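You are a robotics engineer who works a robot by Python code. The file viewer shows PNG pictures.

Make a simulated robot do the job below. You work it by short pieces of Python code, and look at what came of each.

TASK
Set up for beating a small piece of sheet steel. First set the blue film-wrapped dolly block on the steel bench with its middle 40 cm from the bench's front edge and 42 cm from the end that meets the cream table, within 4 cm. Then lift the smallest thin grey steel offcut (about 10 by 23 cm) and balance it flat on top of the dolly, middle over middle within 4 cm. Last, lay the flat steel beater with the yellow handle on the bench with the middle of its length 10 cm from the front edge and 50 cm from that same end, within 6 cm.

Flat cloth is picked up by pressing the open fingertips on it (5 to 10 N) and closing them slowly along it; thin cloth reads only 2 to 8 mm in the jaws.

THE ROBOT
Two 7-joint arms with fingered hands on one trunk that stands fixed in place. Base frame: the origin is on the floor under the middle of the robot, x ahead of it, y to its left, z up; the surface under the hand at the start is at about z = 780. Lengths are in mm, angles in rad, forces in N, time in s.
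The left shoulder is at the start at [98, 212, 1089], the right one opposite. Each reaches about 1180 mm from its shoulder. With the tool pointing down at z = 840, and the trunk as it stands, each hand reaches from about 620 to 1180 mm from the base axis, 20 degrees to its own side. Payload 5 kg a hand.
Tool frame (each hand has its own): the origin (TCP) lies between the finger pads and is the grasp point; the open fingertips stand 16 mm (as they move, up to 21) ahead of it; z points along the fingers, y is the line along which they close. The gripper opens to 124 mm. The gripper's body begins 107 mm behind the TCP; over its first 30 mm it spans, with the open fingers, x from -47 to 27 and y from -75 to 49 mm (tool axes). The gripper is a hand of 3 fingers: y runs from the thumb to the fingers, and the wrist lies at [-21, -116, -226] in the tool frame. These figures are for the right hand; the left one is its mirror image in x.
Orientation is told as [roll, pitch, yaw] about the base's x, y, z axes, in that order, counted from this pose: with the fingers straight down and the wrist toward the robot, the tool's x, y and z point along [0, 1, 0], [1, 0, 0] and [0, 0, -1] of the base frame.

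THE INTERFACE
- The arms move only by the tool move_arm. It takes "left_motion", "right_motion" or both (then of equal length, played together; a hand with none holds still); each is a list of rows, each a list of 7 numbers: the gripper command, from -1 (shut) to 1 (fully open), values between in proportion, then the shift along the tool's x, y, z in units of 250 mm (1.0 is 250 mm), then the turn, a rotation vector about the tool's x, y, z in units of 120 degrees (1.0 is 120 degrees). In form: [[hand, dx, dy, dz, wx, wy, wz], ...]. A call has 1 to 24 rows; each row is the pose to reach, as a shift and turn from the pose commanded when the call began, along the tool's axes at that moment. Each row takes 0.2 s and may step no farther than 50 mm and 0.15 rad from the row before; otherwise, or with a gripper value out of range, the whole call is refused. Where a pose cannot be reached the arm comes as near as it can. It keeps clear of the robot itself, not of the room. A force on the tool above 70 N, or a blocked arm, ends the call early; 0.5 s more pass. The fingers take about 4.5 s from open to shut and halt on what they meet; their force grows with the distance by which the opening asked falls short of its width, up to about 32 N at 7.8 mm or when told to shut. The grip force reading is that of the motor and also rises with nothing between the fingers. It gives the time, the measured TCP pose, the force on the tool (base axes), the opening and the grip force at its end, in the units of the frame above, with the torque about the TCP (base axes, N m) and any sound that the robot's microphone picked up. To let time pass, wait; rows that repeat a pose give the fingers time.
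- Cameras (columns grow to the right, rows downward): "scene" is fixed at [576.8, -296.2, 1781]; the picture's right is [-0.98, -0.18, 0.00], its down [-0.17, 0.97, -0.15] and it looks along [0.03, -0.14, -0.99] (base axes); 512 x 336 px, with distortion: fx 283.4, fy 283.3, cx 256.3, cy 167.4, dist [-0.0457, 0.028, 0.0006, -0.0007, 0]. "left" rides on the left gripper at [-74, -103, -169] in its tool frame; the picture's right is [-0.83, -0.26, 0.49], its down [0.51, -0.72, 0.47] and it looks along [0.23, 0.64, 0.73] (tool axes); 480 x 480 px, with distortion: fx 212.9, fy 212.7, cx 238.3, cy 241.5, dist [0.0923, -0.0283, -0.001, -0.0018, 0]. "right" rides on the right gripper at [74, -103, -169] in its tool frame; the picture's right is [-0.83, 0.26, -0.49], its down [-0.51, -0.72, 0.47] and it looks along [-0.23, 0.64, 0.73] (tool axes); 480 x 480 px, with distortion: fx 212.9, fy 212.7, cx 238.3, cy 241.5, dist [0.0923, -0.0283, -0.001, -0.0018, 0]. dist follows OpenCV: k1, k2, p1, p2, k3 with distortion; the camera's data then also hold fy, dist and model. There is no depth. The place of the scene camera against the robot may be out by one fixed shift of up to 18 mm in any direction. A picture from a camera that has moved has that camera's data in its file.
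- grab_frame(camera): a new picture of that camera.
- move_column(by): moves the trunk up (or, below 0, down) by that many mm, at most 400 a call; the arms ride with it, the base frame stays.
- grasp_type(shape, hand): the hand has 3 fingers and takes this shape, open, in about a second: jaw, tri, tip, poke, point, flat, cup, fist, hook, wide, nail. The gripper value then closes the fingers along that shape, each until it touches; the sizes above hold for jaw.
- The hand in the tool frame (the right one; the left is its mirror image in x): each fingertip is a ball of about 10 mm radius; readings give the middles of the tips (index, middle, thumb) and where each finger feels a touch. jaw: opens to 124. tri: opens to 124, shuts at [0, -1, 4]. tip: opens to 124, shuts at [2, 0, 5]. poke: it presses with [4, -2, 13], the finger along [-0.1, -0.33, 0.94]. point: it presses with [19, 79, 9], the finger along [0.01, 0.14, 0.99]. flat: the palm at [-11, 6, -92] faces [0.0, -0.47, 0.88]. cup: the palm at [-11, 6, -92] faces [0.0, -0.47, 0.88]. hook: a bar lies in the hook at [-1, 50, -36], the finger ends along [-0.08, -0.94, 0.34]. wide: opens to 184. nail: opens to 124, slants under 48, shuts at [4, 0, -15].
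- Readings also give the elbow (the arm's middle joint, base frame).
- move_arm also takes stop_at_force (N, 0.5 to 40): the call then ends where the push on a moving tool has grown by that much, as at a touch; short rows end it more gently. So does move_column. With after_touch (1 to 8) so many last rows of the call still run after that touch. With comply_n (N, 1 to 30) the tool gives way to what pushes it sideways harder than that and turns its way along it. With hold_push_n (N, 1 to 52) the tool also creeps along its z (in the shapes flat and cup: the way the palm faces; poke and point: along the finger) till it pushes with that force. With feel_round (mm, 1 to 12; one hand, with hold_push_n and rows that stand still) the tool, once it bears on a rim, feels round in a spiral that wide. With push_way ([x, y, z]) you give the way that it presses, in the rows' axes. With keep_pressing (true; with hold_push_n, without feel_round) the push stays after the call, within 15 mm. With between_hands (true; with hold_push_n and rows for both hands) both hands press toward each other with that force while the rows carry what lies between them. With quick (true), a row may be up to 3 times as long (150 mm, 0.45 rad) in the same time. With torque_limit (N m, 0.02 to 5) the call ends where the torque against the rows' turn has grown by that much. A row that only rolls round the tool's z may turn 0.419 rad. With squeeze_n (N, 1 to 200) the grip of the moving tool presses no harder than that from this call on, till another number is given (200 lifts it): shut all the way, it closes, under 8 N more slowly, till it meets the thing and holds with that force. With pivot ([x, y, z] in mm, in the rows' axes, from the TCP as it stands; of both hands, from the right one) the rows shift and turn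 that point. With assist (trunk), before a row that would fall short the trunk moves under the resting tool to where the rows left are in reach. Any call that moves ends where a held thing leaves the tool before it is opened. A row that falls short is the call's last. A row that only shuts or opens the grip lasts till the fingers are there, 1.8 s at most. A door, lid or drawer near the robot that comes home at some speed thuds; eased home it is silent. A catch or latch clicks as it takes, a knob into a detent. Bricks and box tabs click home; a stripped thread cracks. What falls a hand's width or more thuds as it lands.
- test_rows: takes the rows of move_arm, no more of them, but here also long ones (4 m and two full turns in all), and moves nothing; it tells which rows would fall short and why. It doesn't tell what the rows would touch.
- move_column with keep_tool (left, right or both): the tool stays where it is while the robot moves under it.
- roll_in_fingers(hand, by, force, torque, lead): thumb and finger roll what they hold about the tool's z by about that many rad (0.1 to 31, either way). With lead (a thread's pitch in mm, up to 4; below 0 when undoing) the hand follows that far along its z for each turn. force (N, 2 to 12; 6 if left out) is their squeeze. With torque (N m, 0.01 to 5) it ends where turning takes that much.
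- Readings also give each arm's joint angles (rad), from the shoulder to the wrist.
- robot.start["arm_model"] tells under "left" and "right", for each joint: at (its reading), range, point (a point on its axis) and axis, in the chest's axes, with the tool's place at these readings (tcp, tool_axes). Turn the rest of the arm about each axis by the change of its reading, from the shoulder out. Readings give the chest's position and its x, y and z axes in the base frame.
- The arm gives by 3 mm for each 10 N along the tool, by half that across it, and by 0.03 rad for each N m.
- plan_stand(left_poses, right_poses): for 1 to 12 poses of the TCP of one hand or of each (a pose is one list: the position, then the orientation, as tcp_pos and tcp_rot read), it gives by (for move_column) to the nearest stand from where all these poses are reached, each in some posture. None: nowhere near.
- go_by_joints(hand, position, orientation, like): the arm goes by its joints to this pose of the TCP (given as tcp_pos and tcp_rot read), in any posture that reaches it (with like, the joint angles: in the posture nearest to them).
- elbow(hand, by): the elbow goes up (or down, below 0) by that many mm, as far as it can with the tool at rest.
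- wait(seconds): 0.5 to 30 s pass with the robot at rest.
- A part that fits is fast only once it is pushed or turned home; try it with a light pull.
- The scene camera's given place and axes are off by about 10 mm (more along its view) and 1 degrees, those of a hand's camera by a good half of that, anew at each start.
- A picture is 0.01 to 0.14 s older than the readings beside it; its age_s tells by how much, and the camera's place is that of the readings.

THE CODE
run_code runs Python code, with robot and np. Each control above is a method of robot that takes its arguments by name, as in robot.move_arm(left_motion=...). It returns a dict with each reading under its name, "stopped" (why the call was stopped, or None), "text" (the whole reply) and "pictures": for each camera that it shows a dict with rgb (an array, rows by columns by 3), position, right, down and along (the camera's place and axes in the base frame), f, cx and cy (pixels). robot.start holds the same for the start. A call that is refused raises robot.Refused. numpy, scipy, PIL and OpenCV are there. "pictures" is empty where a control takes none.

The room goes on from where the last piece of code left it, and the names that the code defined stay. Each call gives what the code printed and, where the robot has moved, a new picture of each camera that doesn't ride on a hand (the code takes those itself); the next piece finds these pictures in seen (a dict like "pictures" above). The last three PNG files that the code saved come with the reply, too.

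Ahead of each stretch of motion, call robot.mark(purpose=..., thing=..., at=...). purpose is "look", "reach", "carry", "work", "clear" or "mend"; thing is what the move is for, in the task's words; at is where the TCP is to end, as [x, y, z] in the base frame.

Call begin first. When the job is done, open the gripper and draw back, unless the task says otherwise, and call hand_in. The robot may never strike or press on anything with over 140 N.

Request:
begin()

```text
The code runs in /workdir/runs/start0.
time_s: 0.0
left_tcp_pos: [596.2, -79.3, 1028.9]
left_tcp_rot: [-0.001, -0.001, 0.0]
left_force: [0.6, -0.3, -0.7]
left_wrist_torque: [0.0, -0.02, 0.01]
left_finger_gap: 123.9
left_grip_force: 0.0
left_shape: jaw
left_fingertips: [[-9.4, 70.7, 4.0], [15.9, 71.7, 4.9], [-0.9, -72.3, 2.0]]
left_joint angles: [2.185, 0.358, -1.152, 2.166, 1.105, -2.011, 1.569]
left_elbow: [555.5, 346.7, 1097.1]
right_tcp_pos: [448.7, -573.7, 1054.0]
right_tcp_rot: [0.001, -0.002, 0.001]
right_force: [-0.2, -1.3, -0.6]
right_wrist_torque: [-0.01, 0.02, -0.01]
right_finger_gap: 123.8
right_grip_force: 0.1
right_shape: jaw
right_fingertips: [[8.4, 71.3, 3.9], [-15.5, 72.9, 5.2], [-0.3, -71.9, 2.0]]
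right_joint angles: [0.218, 1.18, 1.234, 2.189, 1.496, -1.794, 0.251]
right_elbow: [47.4, -667.4, 946.9]
trunk travel left (down, up): [-278.0, 286.0]
chest position: [82.5, -0.2, 1100.7]
chest axes: [[0.8087, -0.0003, -0.5883], [0.0004, 1.0, 0.0], [0.5883, -0.0002, 0.8087]]
at 0 s; pictures: scene
```

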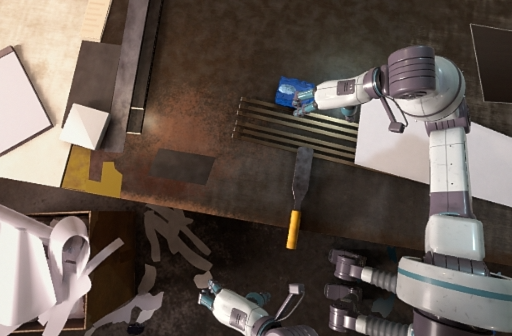

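```python
import numpy as np, cv2
from PIL import Image
print({k:v for k,v in robot.start.items() if k not in('pictures','text')})
P={}
for c in ['scene','left','right']:
    r=robot.grab_frame(camera=c)
    p=r['pictures'][c]; P[c]=p
    print(c,{k:v for k,v in p.items() if k!='rgb'})
    im=Image.fromarray(p['rgb']); s=3 if c=='scene' else 2
    im.resize((im.width*s,im.height*s),Image.LANCZOS).save(c+'0.png')
```

```text
{'stopped': None, 'time_s': 0.0, 'left_tcp_pos': [596.2, -79.3, 1028.9], 'left_tcp_rot': [-0.001, -0.001, 0.0], 'left_force': [0.6, -0.3, -0.7], 'left_wrist_torque': [0.0, -0.02, 0.01], 'left_finger_gap': 123.9, 'left_grip_force': 0.0, 'left_shape': 'jaw', 'left_fingertips': [[-9.4, 70.7, 4.0], [15.9, 71.7, 4.9], [-0.9, -72.3, 2.0]], 'left_joint angles': [2.185, 0.358, -1.152, 2.166, 1.105, -2.011, 1.569], 'left_elbow': [555.5, 346.7, 1097.1], 'right_tcp_pos': [448.7, -573.7, 1054.0], 'right_tcp_rot': [0.001, -0.002, 0.001], 'right_force': [-0.2, -1.3, -0.6], 'right_wrist_torque': [-0.01, 0.02, -0.01], 'right_finger_gap': 123.8, 'right_grip_force': 0.1, 'right_shape': 'jaw', 'right_fingertips': [[8.4, 71.3, 3.9], [-15.5, 72.9, 5.2], [-0.3, -71.9, 2.0]], 'right_joint angles': [0.218, 1.18, 1.234, 2.189, 1.496, -1.794, 0.251], 'right_elbow': [47.4, -667.4, 946.9], 'trunk travel left (down, up)': [-278.0, 286.0], 'chest position': [82.5, -0.2, 1100.7], 'chest axes': [[0.8087, -0.0003, -0.5883], [0.0004, 1.0, 0.0], [0.5883, -0.0002, 0.8087]], 'arm_model': {'left': {'at': [2.1848, 0.35779, -1.15209, 2.16578, 1.10549, -2.0101, 1.56905], 'range': [[-1.15192, 2.96706], [-0.40143, 2.56563], [-2.56563, 2.56563], [0.03491, 2.51327], [-2.86234, 2.86234], [-2.00713, 2.00713], [-3.00197, 3.00197]], 'point': [[20.0, 127.9, 0.0], [20.0, 211.7, 0.0], [129.9, 262.0, 77.5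], [387.2, 348.5, 276.8], [353.1, 213.8, 320.9], [231.0, -58.0, 358.5], [283.6, -58.0, 342.5]], 'axis': [[0.0, -1.0, 0.0], [-0.5762, 0.0, 0.8173], [-0.7656, -0.3501, -0.5397], [0.6428, -0.3808, -0.6647], [0.4066, 0.905, -0.1253], [-0.2918, -0.0013, -0.9565], [-0.9565, 0.0002, 0.2918]], 'slides': [False, False, False, False, False, False, False], 'tcp': [457.3, -79.3, 244.3], 'tool_axes': [[0.0003, 1.0, 0.0003], [0.8087, -0.0004, 0.5883], [0.5883, 0.0001, -0.8087]]}, 'right': {'at': [0.21747, 1.17984, 1.23412, 2.18847, 1.49662, -1.79402, 0.2508], 'range': [[-1.15192, 2.96706], [-0.40143, 2.56563], [-2.56563, 2.56563], [0.03491, 2.51327], [-2.86234, 2.86234], [-2.00713, 2.00713], [-3.00197, 3.00197]], 'point': [[20.0, -128.0, 0.0], [20.0, -211.7, 0.0], [31.8, -344.4, -53.4], [64.1, -666.9, -144.9], [78.1, -667.3, 0.2], [96.7, -594.5, 291.0], [149.3, -594.6, 275.1]], 'axis': [[0.0, -1.0, 0.0], [-0.9765, 0.0, -0.2157], [0.0822, -0.9245, -0.3722], [-0.9875, -0.1259, 0.0947], [0.0619, 0.2422, 0.9682], [0.0712, -0.9687, 0.2378], [0.9571, -0.0007, -0.2896]], 'slides': [False, False, False, False, False, False, False], 'tcp': [323.3, -573.4, 177.3], 'tool_axes': [[0.0007, 1.0, -0.0003], [0.8073, -0.0004, 0.5901], [0.5901, -0.0007, -0.8073]]}}}
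scene {'position': array([ 576.8, -296.2, 1781. ]), 'right': array([-0.9845, -0.1751,  0.    ]), 'down': array([-0.1733,  0.974 , -0.1456]), 'along': array([ 0.0255, -0.1434, -0.9893]), 'f': 283.4, 'cx': 256.3, 'cy': 167.4, 'fy': 283.3, 'dist': array([-0.0457,  0.028 ,  0.0006, -0.0007,  0.    ]), 'model': 'radial', 'age_s': 0.047}
left {'position': array([ 492. , -154. , 1198.5]), 'right': array([-0.2632, -0.8292, -0.4931]), 'down': array([-0.7208,  0.5087, -0.4707]), 'along': array([ 0.6411,  0.2316, -0.7316]), 'f': 212.9, 'cx': 238.3, 'cy': 241.5, 'fy': 212.7, 'dist': array([ 0.0923, -0.0283, -0.001 , -0.0018,  0.    ]), 'model': 'radial', 'age_s': 0.027}
right {'position': array([ 344. , -500.4, 1222. ]), 'right': array([ 0.2589, -0.8302,  0.4938]), 'down': array([-0.7205, -0.5065, -0.4737]), 'along': array([ 0.6433, -0.233 , -0.7293]), 'f': 212.9, 'cx': 238.3, 'cy': 241.5, 'fy': 212.7, 'dist': array([ 0.0923, -0.0283, -0.001 , -0.0018,  0.    ]), 'model': 'radial', 'age_s': 0.023}
at 0 s; pictures: scene0.png, left0.png, right0.png
```

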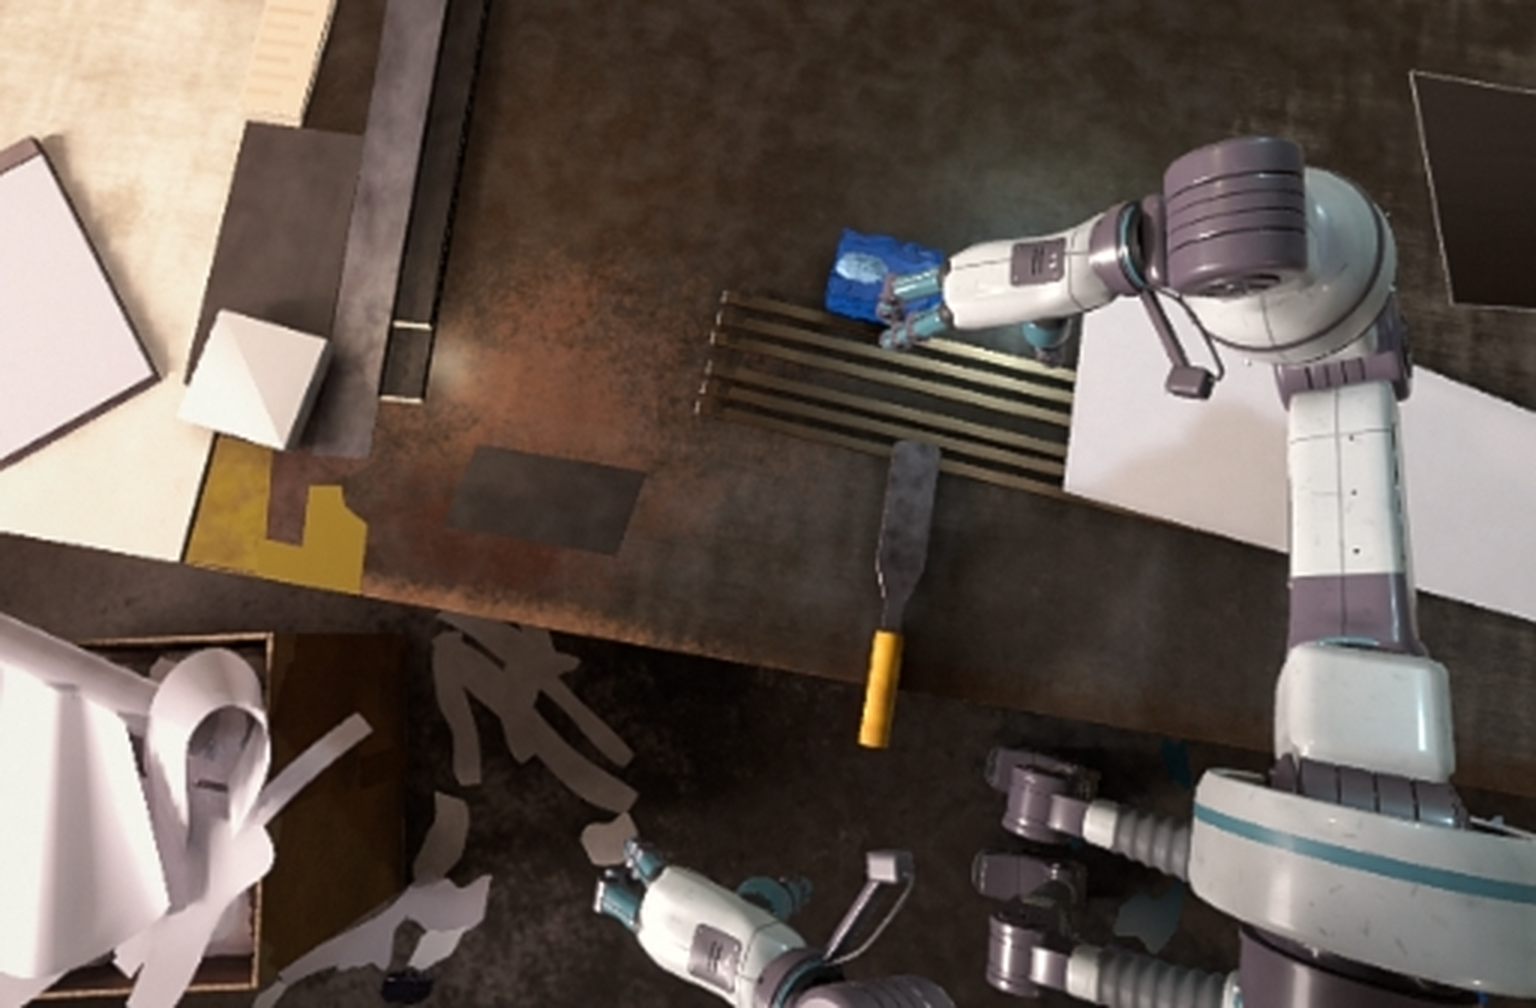

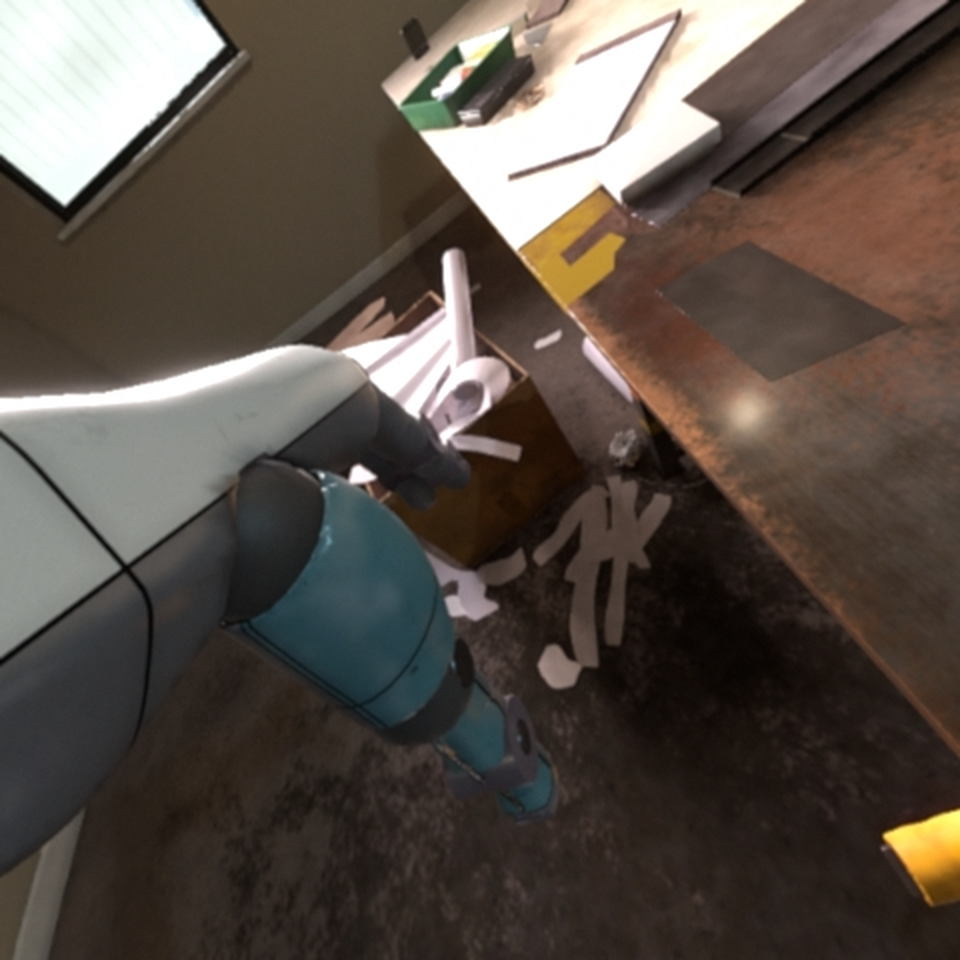

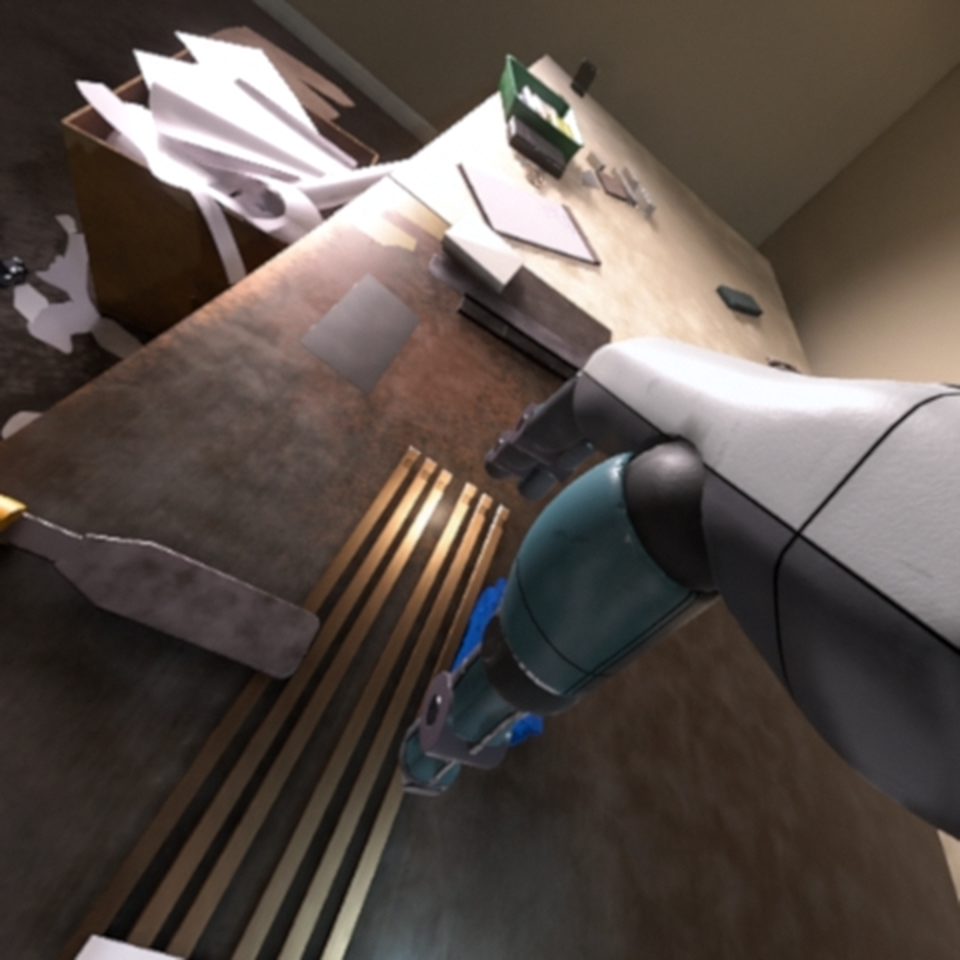

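```python
def K(p): return np.array([[p['f'],0,p['cx']],[0,p['fy'],p['cy']],[0,0,1.]])
def ray(p,u,v):
    x,y=cv2.undistortPointsIter(np.array([[[u,v]]],float),K(p),np.array(p['dist'],float),None,None,(3,100,1e-9))[0,0]
    d=x*np.array(p['right'])+y*np.array(p['down'])+np.array(p['along'])
    return np.array(p['position'],float),d/np.linalg.norm(d)
def onz(p,u,v,z):
    o,d=ray(p,u,v); return o+d*(z-o[2])/d[2]
def proj(p,X):
    X=np.atleast_2d(np.array(X,float))-p['position']
    R=np.array([p['right'],p['down'],p['along']])
    q,_=cv2.projectPoints((X@R.T).reshape(-1,1,3),np.zeros(3),np.zeros(3),K(p),np.array(p['dist'],float))
    return q.reshape(-1,2)
def tri(obs):
    A=np.zeros((3,3));b=np.zeros(3);rs=[ray(*o) for o in obs]
    for o,d in rs:
        M=np.eye(3)-np.outer(d,d);A+=M;b+=M@o
    X=np.linalg.solve(A,b)
    return X.round(1),[round(float(np.linalg.norm(np.cross(X-o,d))),1) for o,d in rs]
def S(u,v,s): return ((u+.5)/s-.5,(v+.5)/s-.5)
def crop(p,box,s,name,gain=1.0,gamma=1.0,pts=None):
    x0,y0,x1,y1=box
    a=p['rgb'][y0:y1,x0:x1].astype(float)/255
    a=(np.clip(a*gain,0,1)**gamma*255).astype(np.uint8)
    a=cv2.resize(a,None,fx=s,fy=s,interpolation=cv2.INTER_CUBIC)
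    for x in range((x0//10+1)*10,x1,10):
        X=int((x-x0+.5)*s); cv2.line(a,(X,0),(X,8),(0,255,0),1); cv2.putText(a,str(x),(X-12,20),0,0.35,(0,255,0),1)
    for y in range((y0//10+1)*10,y1,10):
        Y=int((y-y0+.5)*s); cv2.line(a,(0,Y),(8,Y),(0,255,0),1); cv2.putText(a,str(y),(10,Y+4),0,0.35,(0,255,0),1)
    if pts is not None:
        for u,v in pts: cv2.circle(a,(int((u-x0+.5)*s),int((v-y0+.5)*s)),3,(255,0,0),1)
    Image.fromarray(a).save(name)
np.set_printoptions(suppress=True,precision=1)
sc,L,R_=P['scene'],P['left'],P['right']
print('corner',tri([(sc,*S(183,562,3)),(L,*S(519,251,2)),(R_,*S(388,176,2))]))
print('off1',tri([(sc,*S(446,526,3)),(L,*S(658,290,2)),(R_,*S(368,272,2))]))
print('off2',tri([(sc,*S(483,446,3)),(L,*S(749,241,2)),(R_,*S(421,320,2))]))
print('off3',tri([(sc,*S(646,471,3)),(L,*S(904,324,2)),(R_,*S(367,394,2))]))
print('off4',tri([(sc,*S(616,555,3)),(L,*S(772,381,2)),(R_,*S(301,341,2))]))
for n,(u,v) in dict(c=(183,562),e=(860,683),e2=(1270,752),end=(215,437),end2=(335,5),o1=(446,526),o2=(483,446),o3=(646,471),o4=(616,555),bt=(917,441),bh=(873,746)).items():
    print(n,onz(sc,*S(u,v,3),780))
crop(sc,(225,60,365,180),8,'a.png',gamma=0.7)
crop(sc,(260,135,340,260),9,'b.png',gamma=0.7)
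crop(sc,(110,110,250,220),8,'c.png',gamma=0.7)
```

```text
corner (array([1278.8, -251. ,  787.1]), [3.2, 5.1, 8.1])
off1 (array([ 975.6, -346.9,  790.5]), [2.0, 5.3, 7.0])
off2 (array([ 955.3, -449.6,  789.7]), [3.3, 4.7, 7.4])
off3 (array([ 755.2, -451.2,  786.4]), [1.7, 5.3, 5.3])
off4 (array([ 770.8, -348.6,  787.1]), [1.5, 5.5, 6.7])
c [1280.7 -248.8  780. ]
e [ 463.1 -252.5  780. ]
e2 [ -18.8 -256.2  780. ]
end [1283.8 -403.4  780. ]
end2 [1288.1 -999.4  780. ]
o1 [ 977.8 -346.7  780. ]
o2 [ 955.9 -449.5  780. ]
o3 [ 755.5 -453.7  780. ]
o4 [ 770.7 -348.6  780. ]
bt [ 441.3 -547.   780. ]
bh [ 436.9 -185.   780. ]
at 0 s; pictures: a.png, b.png, c.png
```

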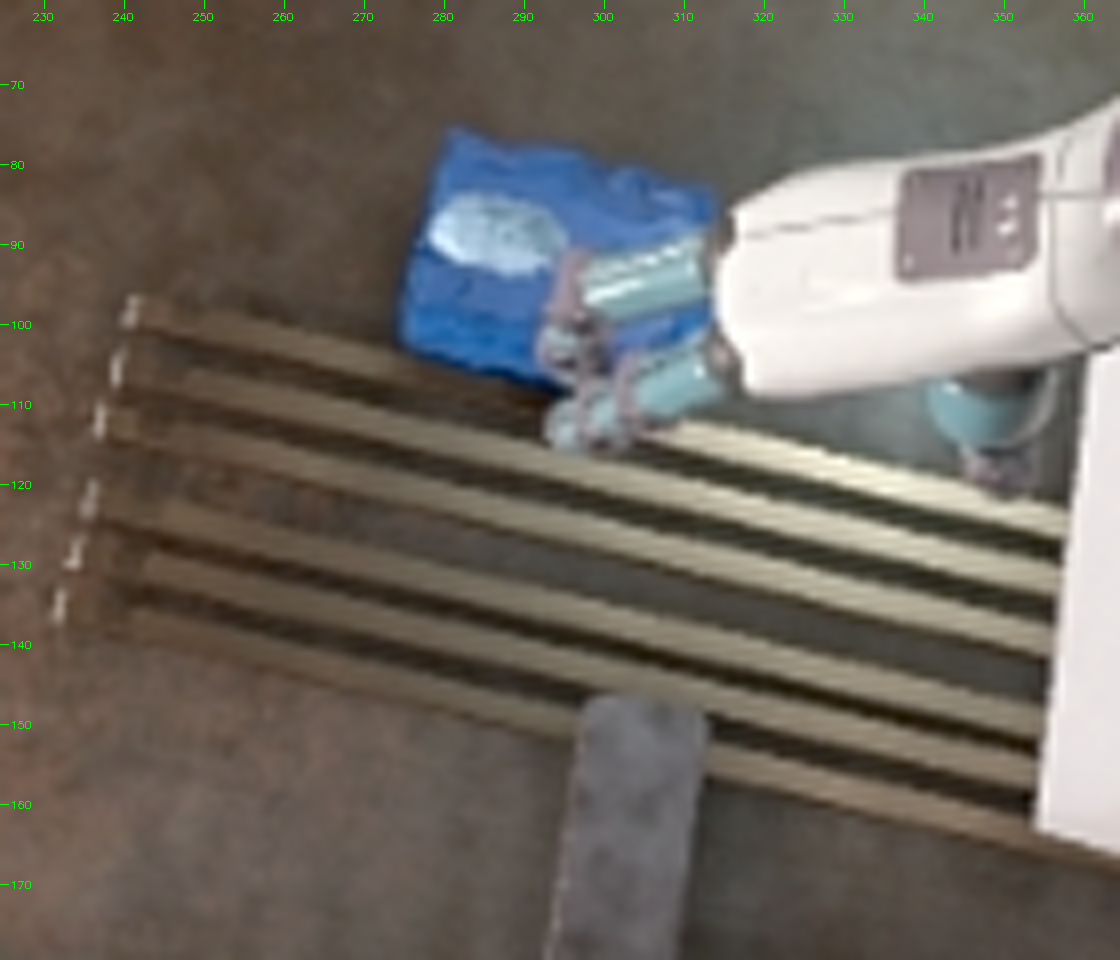

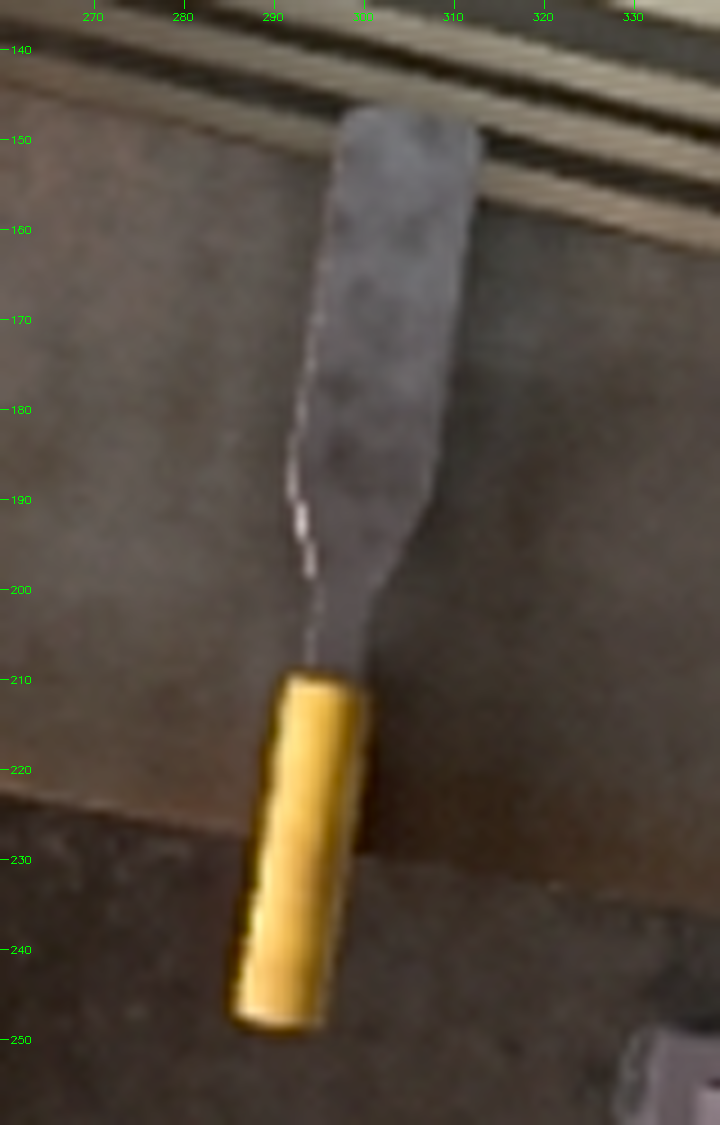

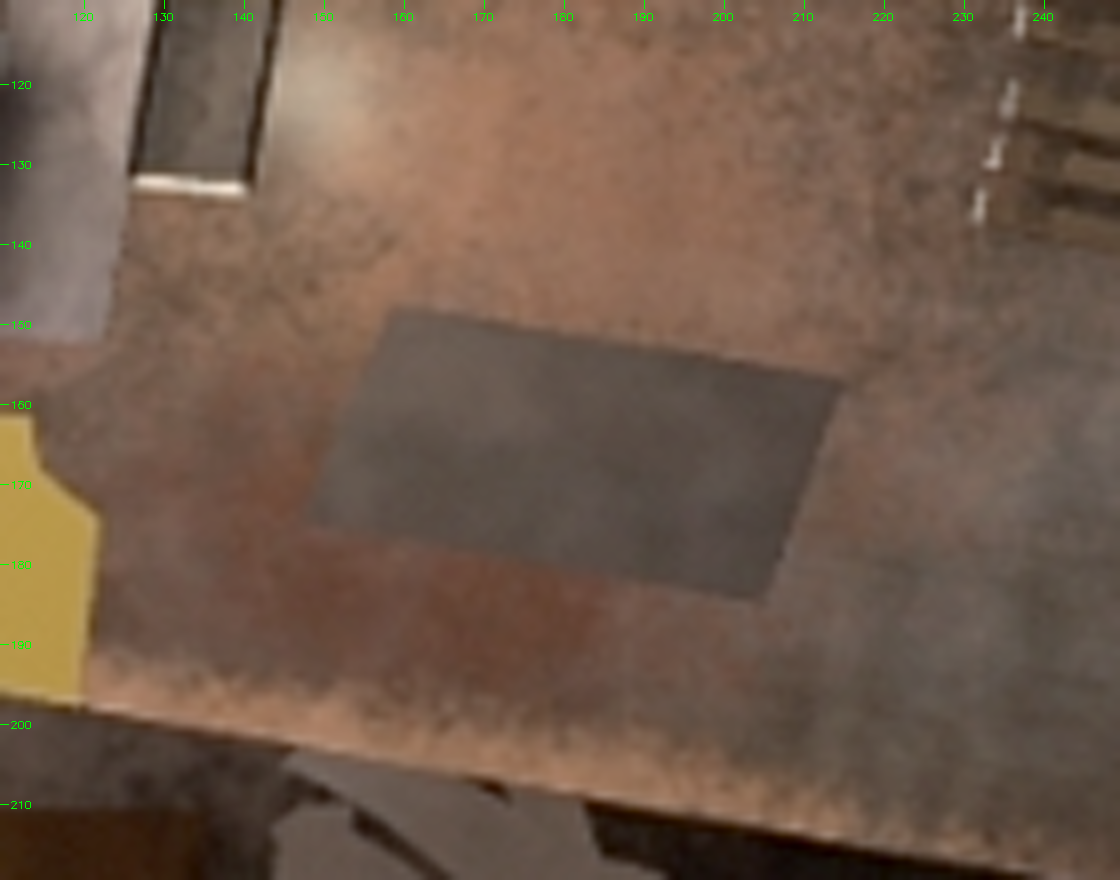

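```python
for z in (820,840,860):
    print(z,[onz(sc,u,v,z)[:2] for u,v in [(281,75.5),(314.5,83),(275,97.5)]])
print('bottom',onz(sc,274.7,103,780),onz(sc,292,108,780))
for n,a,b in [('rod1',(232,136),S(414,448,2)),('rod6',(241,98),S(503,507,2)),('bt1',(298,146.5),S(319,618,2)),('bt2',(313,149),S(287,681,2))]:
    print(n,tri([(sc,*a),(R_,*b)]))
print('rod6 far edge',onz(sc,241.5,96,792),onz(sc,357,123,792))
crop(R_,(190,250,300,410),6,'a.png',gamma=0.7)
crop(L,(315,105,465,205),8,'b.png',gamma=0.8)
crop(R_,(0,230,180,360),6,'c.png',gamma=0.7)
h=np.pi/2
for poses in ([[465,-740,810,0,0,-h],[862,-650,810,0,0,0],[865,-400,795,0,0,-h],[865,-215,785,0,0,0]],[[439,-370,795,0,0,0],[782,-350,795,0,0,0]],[[439,-370,795,0,0,0],[782,-350,795,0,0,h]],[[439,-370,795,0,0,0],[782,-350,795,0,0,-h]]):
    print(robot.plan_stand(right_poses=poses)['text'])
```

```text
820 [array([ 572.4, -782.4]), array([ 448.7, -775.5]), array([ 580. , -695.6])]
840 [array([ 572.5, -772.3]), array([ 451.3, -765.6]), array([ 579.9, -687.3])]
860 [array([ 572.6, -762.2]), array([ 454. , -755.6]), array([ 579.9, -678.9])]
bottom [ 577.7 -690.8  780. ] [ 511.6 -683.   780. ]
rod1 (array([ 706.9, -535.6,  804.6]), [2.2, 2.2])
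rod6 (array([ 701.2, -679.5,  803.4]), [0.6, 0.6])
bt1 (array([ 470.9, -535. ,  811.2]), [0.3, 0.3])
bt2 (array([ 417.7, -536.5,  809.6]), [0.5, 0.5])
rod6 far edge [ 702.3 -691.3  792. ] [ 270.2 -664.5  792. ]
by: -100.0
by: 200.0
by: 200.0
by: 200.0
at 0 s; pictures: scene, a.png, b.png, c.png
```

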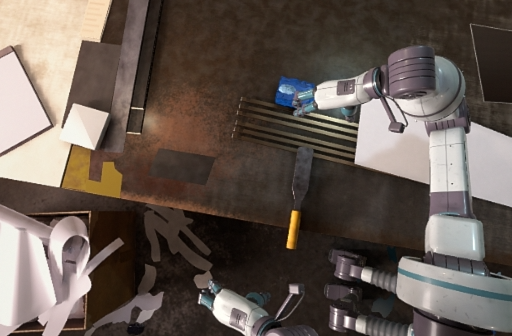

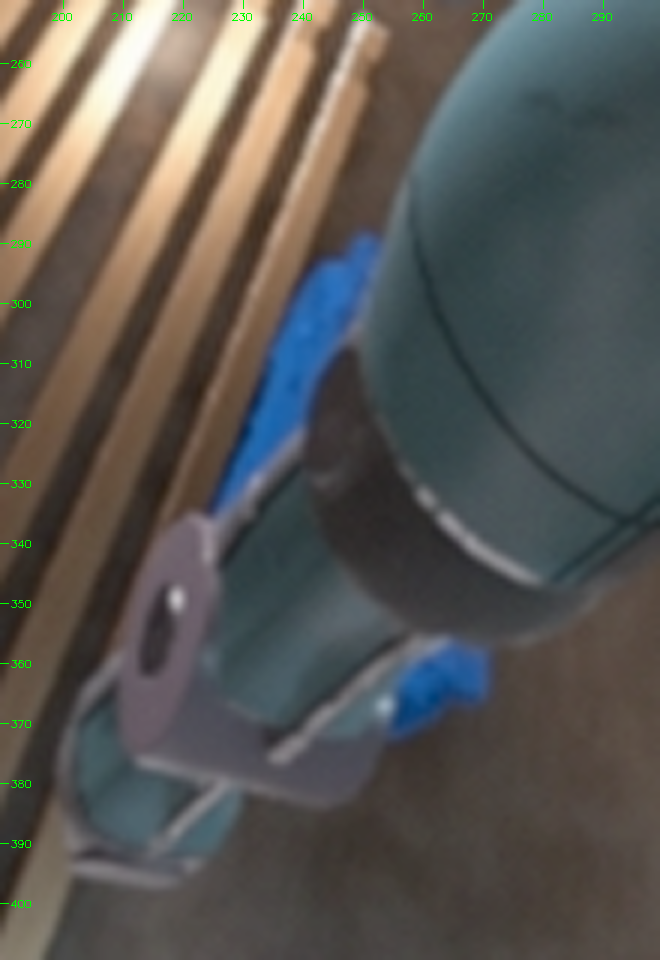

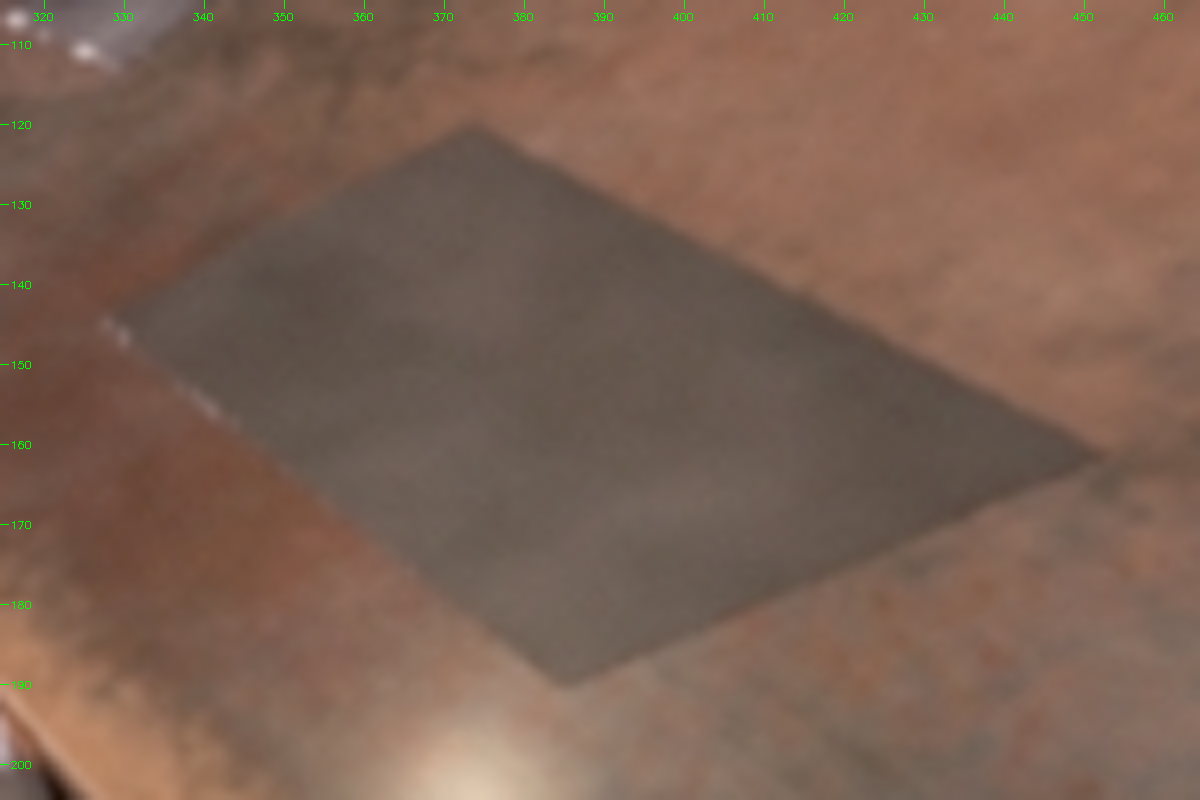

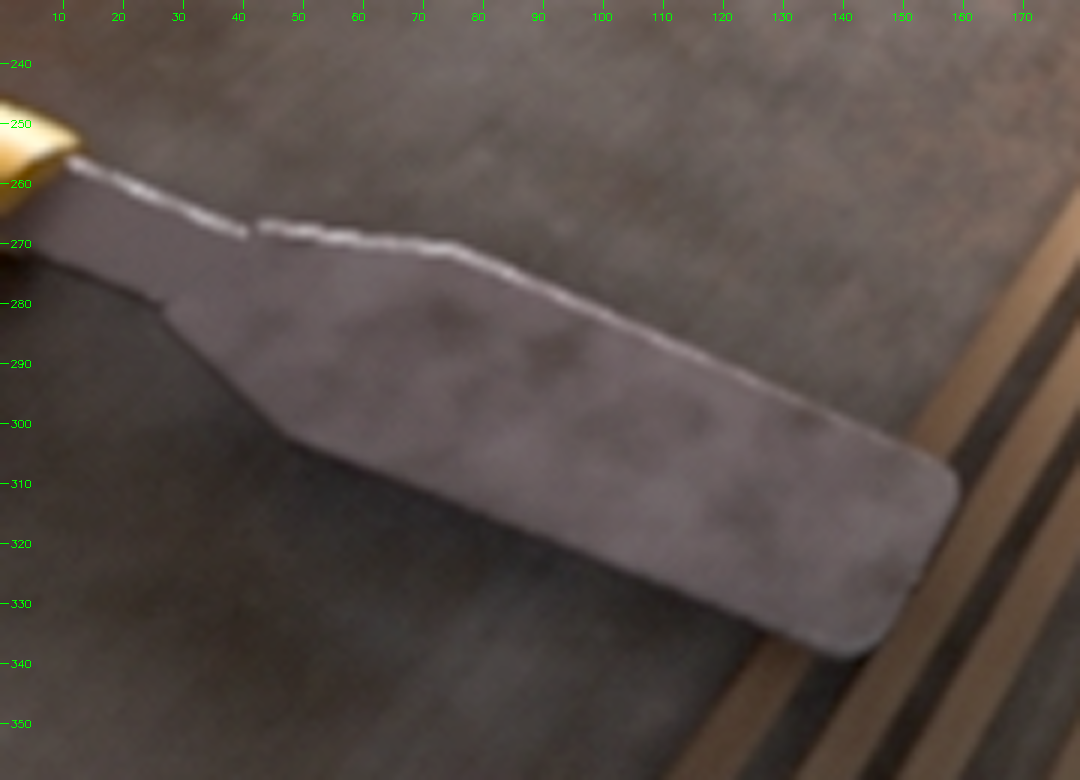

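```python
print(tri([(sc,314.5,83),(R_,271,359)]),tri([(sc,314.5,83),(R_,270,366)]),tri([(sc,275,97.5),(R_,251,289)]),tri([(sc,274.7,103),(R_,243,293)]))
from scipy.spatial.transform import Rotation as Rot, Slerp
from scipy.optimize import least_squares
R0=np.array([[0,1,0],[1,0,0],[0,0,-1.]]).T
def RR(rpy): return Rot.from_euler('xyz',rpy).as_matrix()@R0
def RPY(R): return Rot.from_matrix(R@R0.T).as_euler('xyz')
AM=robot.start['arm_model']
def fk(hand,q,st):
    m=AM[hand];R=np.eye(3);t=np.zeros(3);pts=[]
    for i in range(7):
        p=np.array(m['point'][i]);a=np.array(m['axis'][i]);a=a/np.linalg.norm(a)
        pts.append(R@p+t)
        Ri=Rot.from_rotvec(a*(q[i]-m['at'][i])).as_matrix()
        t=R@(p-Ri@p)+t;R=R@Ri
    C=np.array(st['chest axes']).T;c=np.array(st['chest position'])
    return C@(R@np.array(m['tcp'])+t)+c, C@R@np.array(m['tool_axes']).T,[C@p+c for p in pts]
def ik(hand,pos,Rm,q0,st):
    rg=np.array(AM[hand]['range']);q0=np.clip(q0,rg[:,0]+1e-3,rg[:,1]-1e-3)
    def f(q):
        p,R,_=fk(hand,q,st)
        return np.r_[(p-pos)/100,Rot.from_matrix(R@Rm.T).as_rotvec()*3,0.02*(q-q0)]
    s=least_squares(f,q0,bounds=(rg[:,0],rg[:,1]))
    return s.x,np.linalg.norm(s.fun[:3])*100,np.linalg.norm(s.fun[3:6])/3
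st=robot.start
np.set_printoptions(suppress=True,precision=2)
print(fk('right',st['right_joint angles'],st)[0])
q=np.array(st['right_joint angles'])
for ps in [[500,-700,930,0,0,-1],[515,-730,815,0,0,-1.65],[515,-730,860,0,0,-1.65],[700,-690,860,0,0,-.8],[862,-650,815,0,0,0],[862,-650,815,0,0,-.5],[865,-400,795,0,0,-h],[865,-300,795,0,0,-.8],[865,-215,785,0,0,0],[862,-590,825,0,0,0]]:
    q,e,er=ik('right',np.array(ps[:3]),RR(ps[3:]),q,st);print(ps,q,round(e,1),round(er,3),fk('right',q,st)[2][3])
```

```text
(array([ 456.6, -747.2,  870.8]), [2.9, 2.9]) (array([ 452.8, -760.8,  847.7]), [0.9, 0.9]) (array([ 579.9, -687.2,  840.8]), [0.2, 0.2]) (array([ 577.4, -681. ,  812.5]), [2.8, 2.8])
[ 448.09 -573.65 1054.08]
[500, -700, 930, 0, 0, -1] [ 0.1   1.17  0.97  2.11  0.84 -1.79  0.99] 0.0 0.0 [  35.25 -663.66  940.4 ]
[515, -730, 815, 0, 0, -1.65] [ 0.15  1.28  0.58  1.96  0.71 -1.9   1.71] 0.0 0.0 [  70.08 -675.53  968.97]
[515, -730, 860, 0, 0, -1.65] [ 0.18  1.3   0.64  1.97  0.74 -1.96  1.67] 0.0 0.0 [  77.5  -678.72  980.36]
[700, -690, 860, 0, 0, -0.8] [ 0.96  1.17  0.01  1.73  0.71 -1.56  0.85] 0.0 0.0 [ 192.24 -652.78  924.6 ]
[862, -650, 815, 0, 0, 0] [ 1.4   0.88 -0.19  1.22  0.92 -1.33 -0.16] 0.0 0.0 [ 339.69 -576.7   891.59]
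[862, -650, 815, 0, 0, -0.5] [ 1.37  0.84 -0.19  1.34  0.57 -1.42  0.4 ] 0.0 0.0 [ 342.93 -563.74  872.93]
[865, -400, 795, 0, 0, -1.5707963267948966] [ 1.89  0.73 -1.21  1.4   0.74 -2.01  2.02] 0.1 0.0 [ 462.24 -506.94  984.71]
[865, -300, 795, 0, 0, -0.8] [ 1.89  0.8  -1.28  1.66  0.72 -1.67  1.56] 0.0 0.0 [ 443.26 -530.65  990.15]
[865, -215, 785, 0, 0, 0] [ 1.88  0.83 -1.29  1.72  0.86 -1.22  0.92] 0.0 0.0 [ 430.52 -543.47  988.75]
[862, -590, 825, 0, 0, 0] [ 1.84  1.17 -1.14  1.36  1.31 -1.    0.18] 0.0 0.0 [ 304.63 -640.79 1027.73]
at 0 s; pictures: none, as the robot has not moved
```

```python
ST=dict(robot.start); G={'left':1.0,'right':1.0}
def g_of(mm): return float(np.clip(mm/62-1,-1,1))
def pose(hand): return np.array(ST[hand+'_tcp_pos'],float),RR(ST[hand+'_tcp_rot'])
def mkrows(hand,wps,grip=None,step=35,astep=0.11,n=None,ease=True,smooth=0.12):
    p0,Ra=pose(hand)
    ps=[p0]+[np.array(w[:3],float) for w in wps]
    Rs=Rot.from_matrix([Ra]+[RR(w[3:6]) if len(w)>3 else Ra for w in wps])
    d=[max(np.linalg.norm(ps[i+1]-ps[i])/step,(Rs[i+1]*Rs[i].inv()).magnitude()/astep,1e-3) for i in range(len(wps))]
    s=np.r_[0,np.cumsum(d)]; T=s[-1]; s/=T
    M=401;u=np.linspace(0,1,M)
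    X=np.c_[np.array([np.interp(u,s,[p[k] for p in ps]) for k in range(3)]).T,(Rs[0].inv()*Slerp(s,Rs)(np.clip(u,0,s[-1]))).as_rotvec()]
    w=int(smooth*M)
    if w and len(wps)>1:
        Xp=np.r_[2*X[0]-X[w:0:-1],X,2*X[-1]-X[-2:-w-2:-1]];k=np.hanning(2*w+1);k/=k.sum()
        X=np.array([np.convolve(Xp[:,j],k,'valid') for j in range(6)]).T
    if n is None: n=min(24,max(1,int(np.ceil(T+(2 if ease else 0)))))
    v=np.ones(n)
    if ease and n>=4: v[0]=v[-1]=0.35; v[1]=v[-2]=0.75
    t=np.cumsum(v)/v.sum()
    g=G[hand] if grip is None else grip
    rows=[]
    for ti in t:
        x=np.array([np.interp(ti,u,X[:,j]) for j in range(6)])
        rows.append([g]+list(Ra.T@(x[:3]-p0)/250)+list(x[3:]/(2*np.pi/3)))
    return [[float(a) for a in r] for r in rows]
def show(r,hand='right'):
    ST.update({k:v for k,v in r.items() if k not in('pictures','text')})
    print('t',r.get('time_s'),'stopped',r['stopped'])
    print({k[len(hand)+1:]:v for k,v in r.items() if k.startswith(hand)})
    ex={k:v for k,v in r.items() if not k.startswith(('left','right')) and k not in('pictures','text','time_s','stopped','chest axes')}
    print(ex)
def go(hand,wps,grip=None,step=35,astep=0.11,n=None,ease=True,smooth=0.12,hold=0,**kw):
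    rows=mkrows(hand,wps,grip,step,astep,n,ease,smooth); rows+= [rows[-1]]*hold
    r=robot.move_arm(**{hand+'_motion':rows},**kw)
    if grip is not None: G[hand]=grip
    show(r,hand); return r
def grip(hand,g,n=1,**kw):
    r=robot.move_arm(**{hand+'_motion':[[g,0,0,0,0,0,0]]*n},**kw);G[hand]=g;show(r,hand);return r
def snap(c,name=None,s=2,gamma=0.8,pts=None):
    p=robot.grab_frame(camera=c)['pictures'][c]
    a=((p['rgb']/255.)**gamma*255).astype(np.uint8)
    a=cv2.resize(a,None,fx=s,fy=s,interpolation=cv2.INTER_CUBIC)
    if pts is not None:
        for u,v in proj(p,pts): cv2.circle(a,(int((u+.5)*s),int((v+.5)*s)),4,(0,255,0),1)
    Image.fromarray(a).save(name or c+'.png');return p
rows=mkrows('right',[[505,-705,950,0,0,-1.45],[516,-724,890,0,0,-1.64]])
print(len(rows));print(robot.test_rows(right_motion=rows)['text'])
```

```text
18
every row is in reach
right fingertips at the last pose, as now bent (base frame): [[519.0, -795.0, 886.0], [494.0, -795.0, 885.0], [520.0, -652.0, 888.0]]
at 0 s; pictures: scene
```

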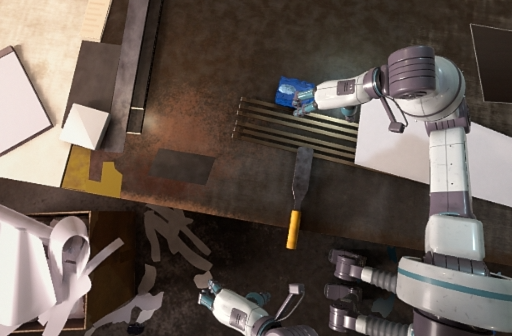

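```python
robot.mark(purpose='reach',thing='blue film-wrapped dolly block',at=[516,-724,822])
r=go('right',[[505,-705,950,0,0,-1.45],[516,-724,890,0,0,-1.64]])
D=np.array([[572.5,-770,845],[452,-763,845],[580,-685,845],[459,-678,845]])
R1=snap('right',pts=D);S1=snap('scene',s=3)
```

```text
t 4.0 stopped None
{'tcp_pos': [515.8, -724.2, 889.3], 'tcp_rot': [-0.005, 0.001, -1.639], 'force': [0.9, -0.3, -0.3], 'wrist_torque': [0.01, 0.01, -0.01], 'finger_gap': 123.8, 'grip_force': 0.1, 'shape': 'jaw', 'fingertips': [[8.4, 71.3, 3.9], [-15.5, 72.9, 5.2], [-0.3, -71.9, 2.0]], 'joint angles': [0.047, 1.363, 0.782, 1.977, 0.822, -1.965, 1.688], 'elbow': [78.3, -685.5, 1013.0], "joints allow a turn about the tool's z of": [0.175, -4.538]}
{'trunk travel left (down, up)': [-278.0, 286.0], 'chest position': [82.4, -0.3, 1101.1]}
at 4 s; pictures: scene, right.png, scene.png
```

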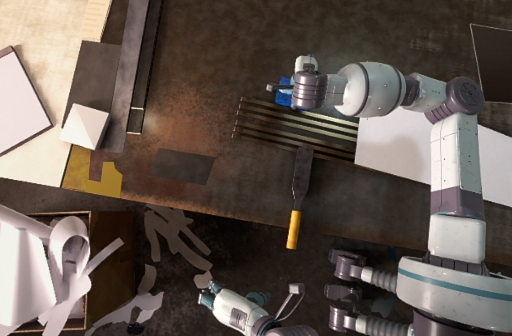

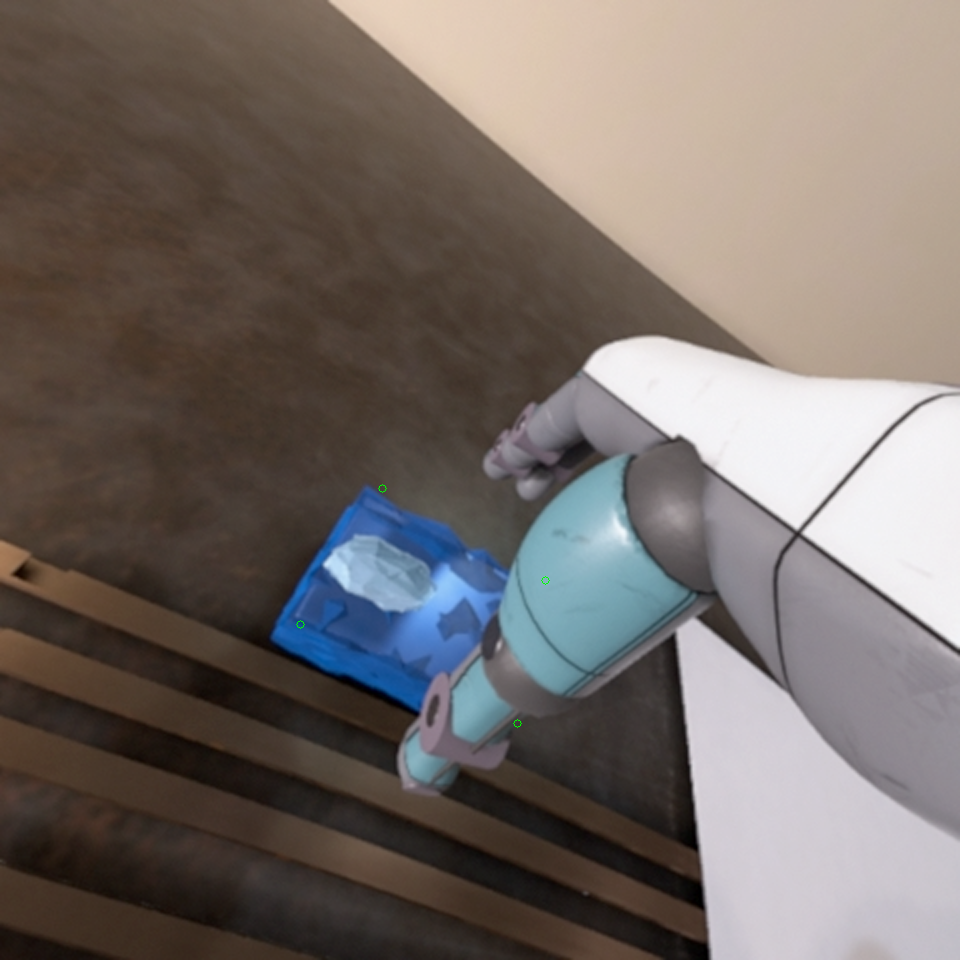

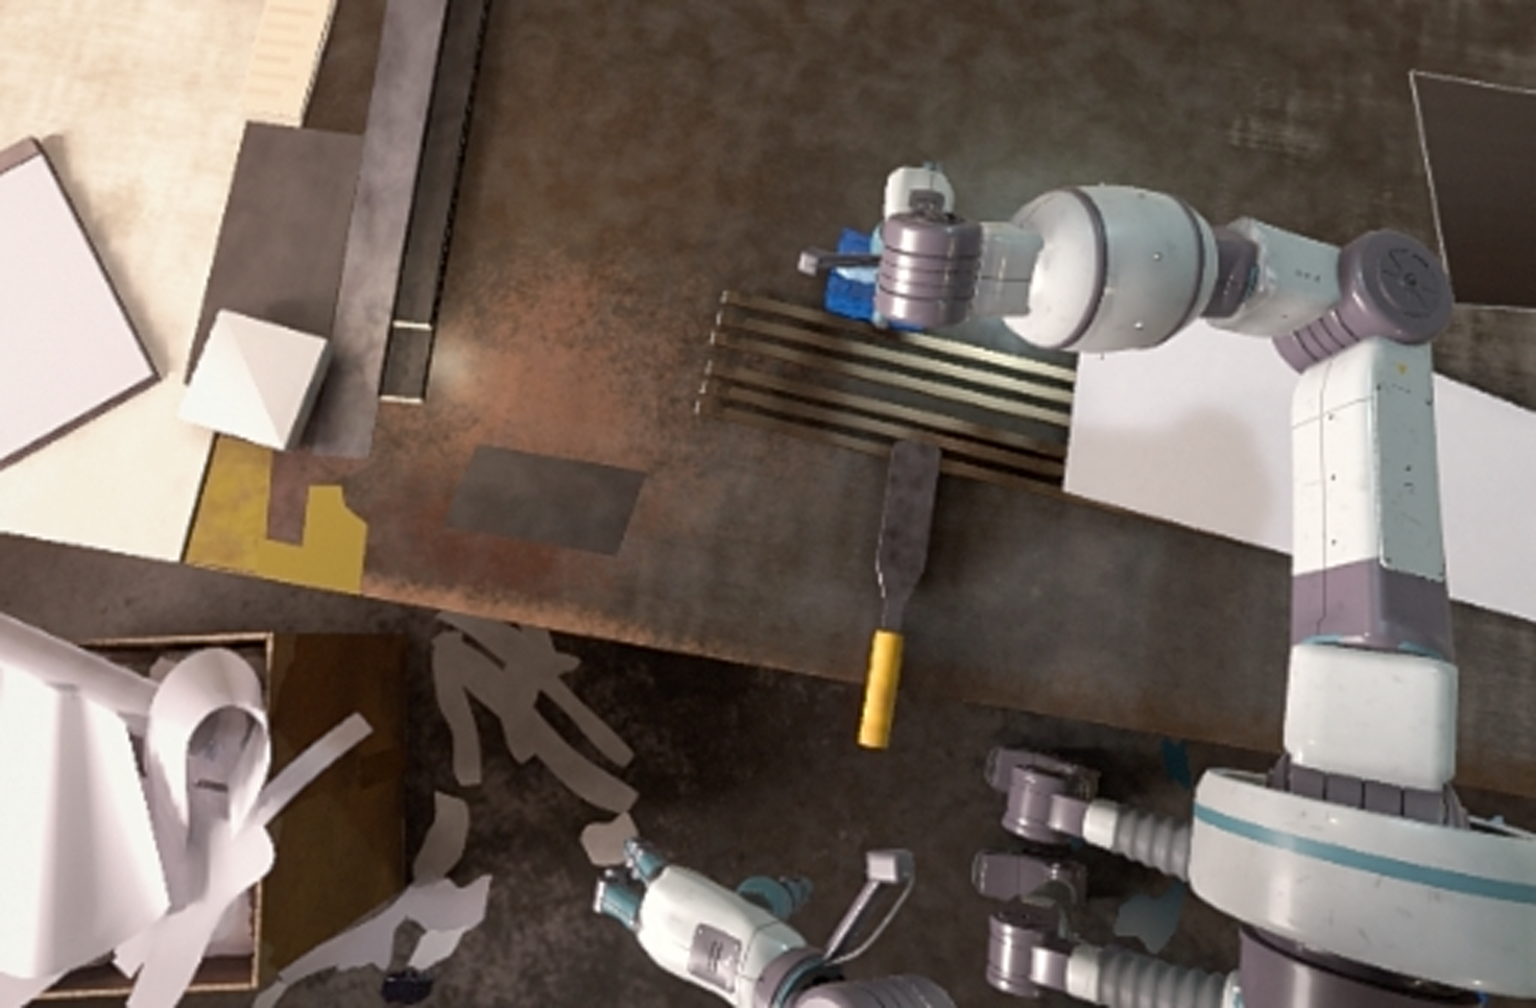

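```python
print('far corner',tri([(sc,281,75.5),(R1,*S(367,487,2))]))
print('near corner',tri([(sc,275,97.5),(R1,*S(277,625,2))]),tri([(R_,251,289),(R1,*S(277,625,2))]))
print('label',tri([(sc,286.5,88.7),(R1,*S(380,573,2))]))
print('rod end',tri([(R_,254,255),(R1,*S(30,552,2))]),tri([(R_,251,263),(R1,*S(72,570,2))]),tri([(R_,251.5,260),(R1,*S(30,552,2))]))
for z in (835,845):
    print(z,[onz(R1,*S(u,v,2),z)[:2] for u,v in [(367,487),(277,625),(425,690),(505,565),(447,525)]])
print('rod',[onz(R1,*S(u,v,2),800)[:2] for u,v in [(72,570),(270,642),(697,852)]])
crop(R1,(120,230,270,370),7,'a.png',gamma=0.7)
```

```text
far corner (array([ 574.6, -794. ,  799.8]), [2.6, 2.6])
near corner (array([ 584.4, -680.4,  853.3]), [4.7, 4.7]) (array([ 586.8, -688.5,  830.8]), [3.7, 3.7])
label (array([ 543.9, -748. ,  789.5]), [1.6, 1.6])
rod end (array([ 684.9, -681.9,  822. ]), [0.9, 0.9]) (array([ 675.5, -687.8,  799.5]), [1.2, 1.2]) (array([ 698.1, -693.4,  783.8]), [1.7, 1.7])
835 [array([ 579.6 , -772.48]), array([ 588.2, -683.8]), array([ 509.44, -679.22]), array([ 477.4 , -765.87]), array([ 524.17, -773.56])]
845 [array([ 580.37, -765.94]), array([ 588.57, -681.23]), array([ 513.35, -676.86]), array([ 482.75, -759.62]), array([ 527.42, -766.97])]
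rod [array([ 675.82, -686.52]), array([ 585.94, -684.13]), array([ 280.64, -657.51])]
at 4 s; pictures: a.png
```

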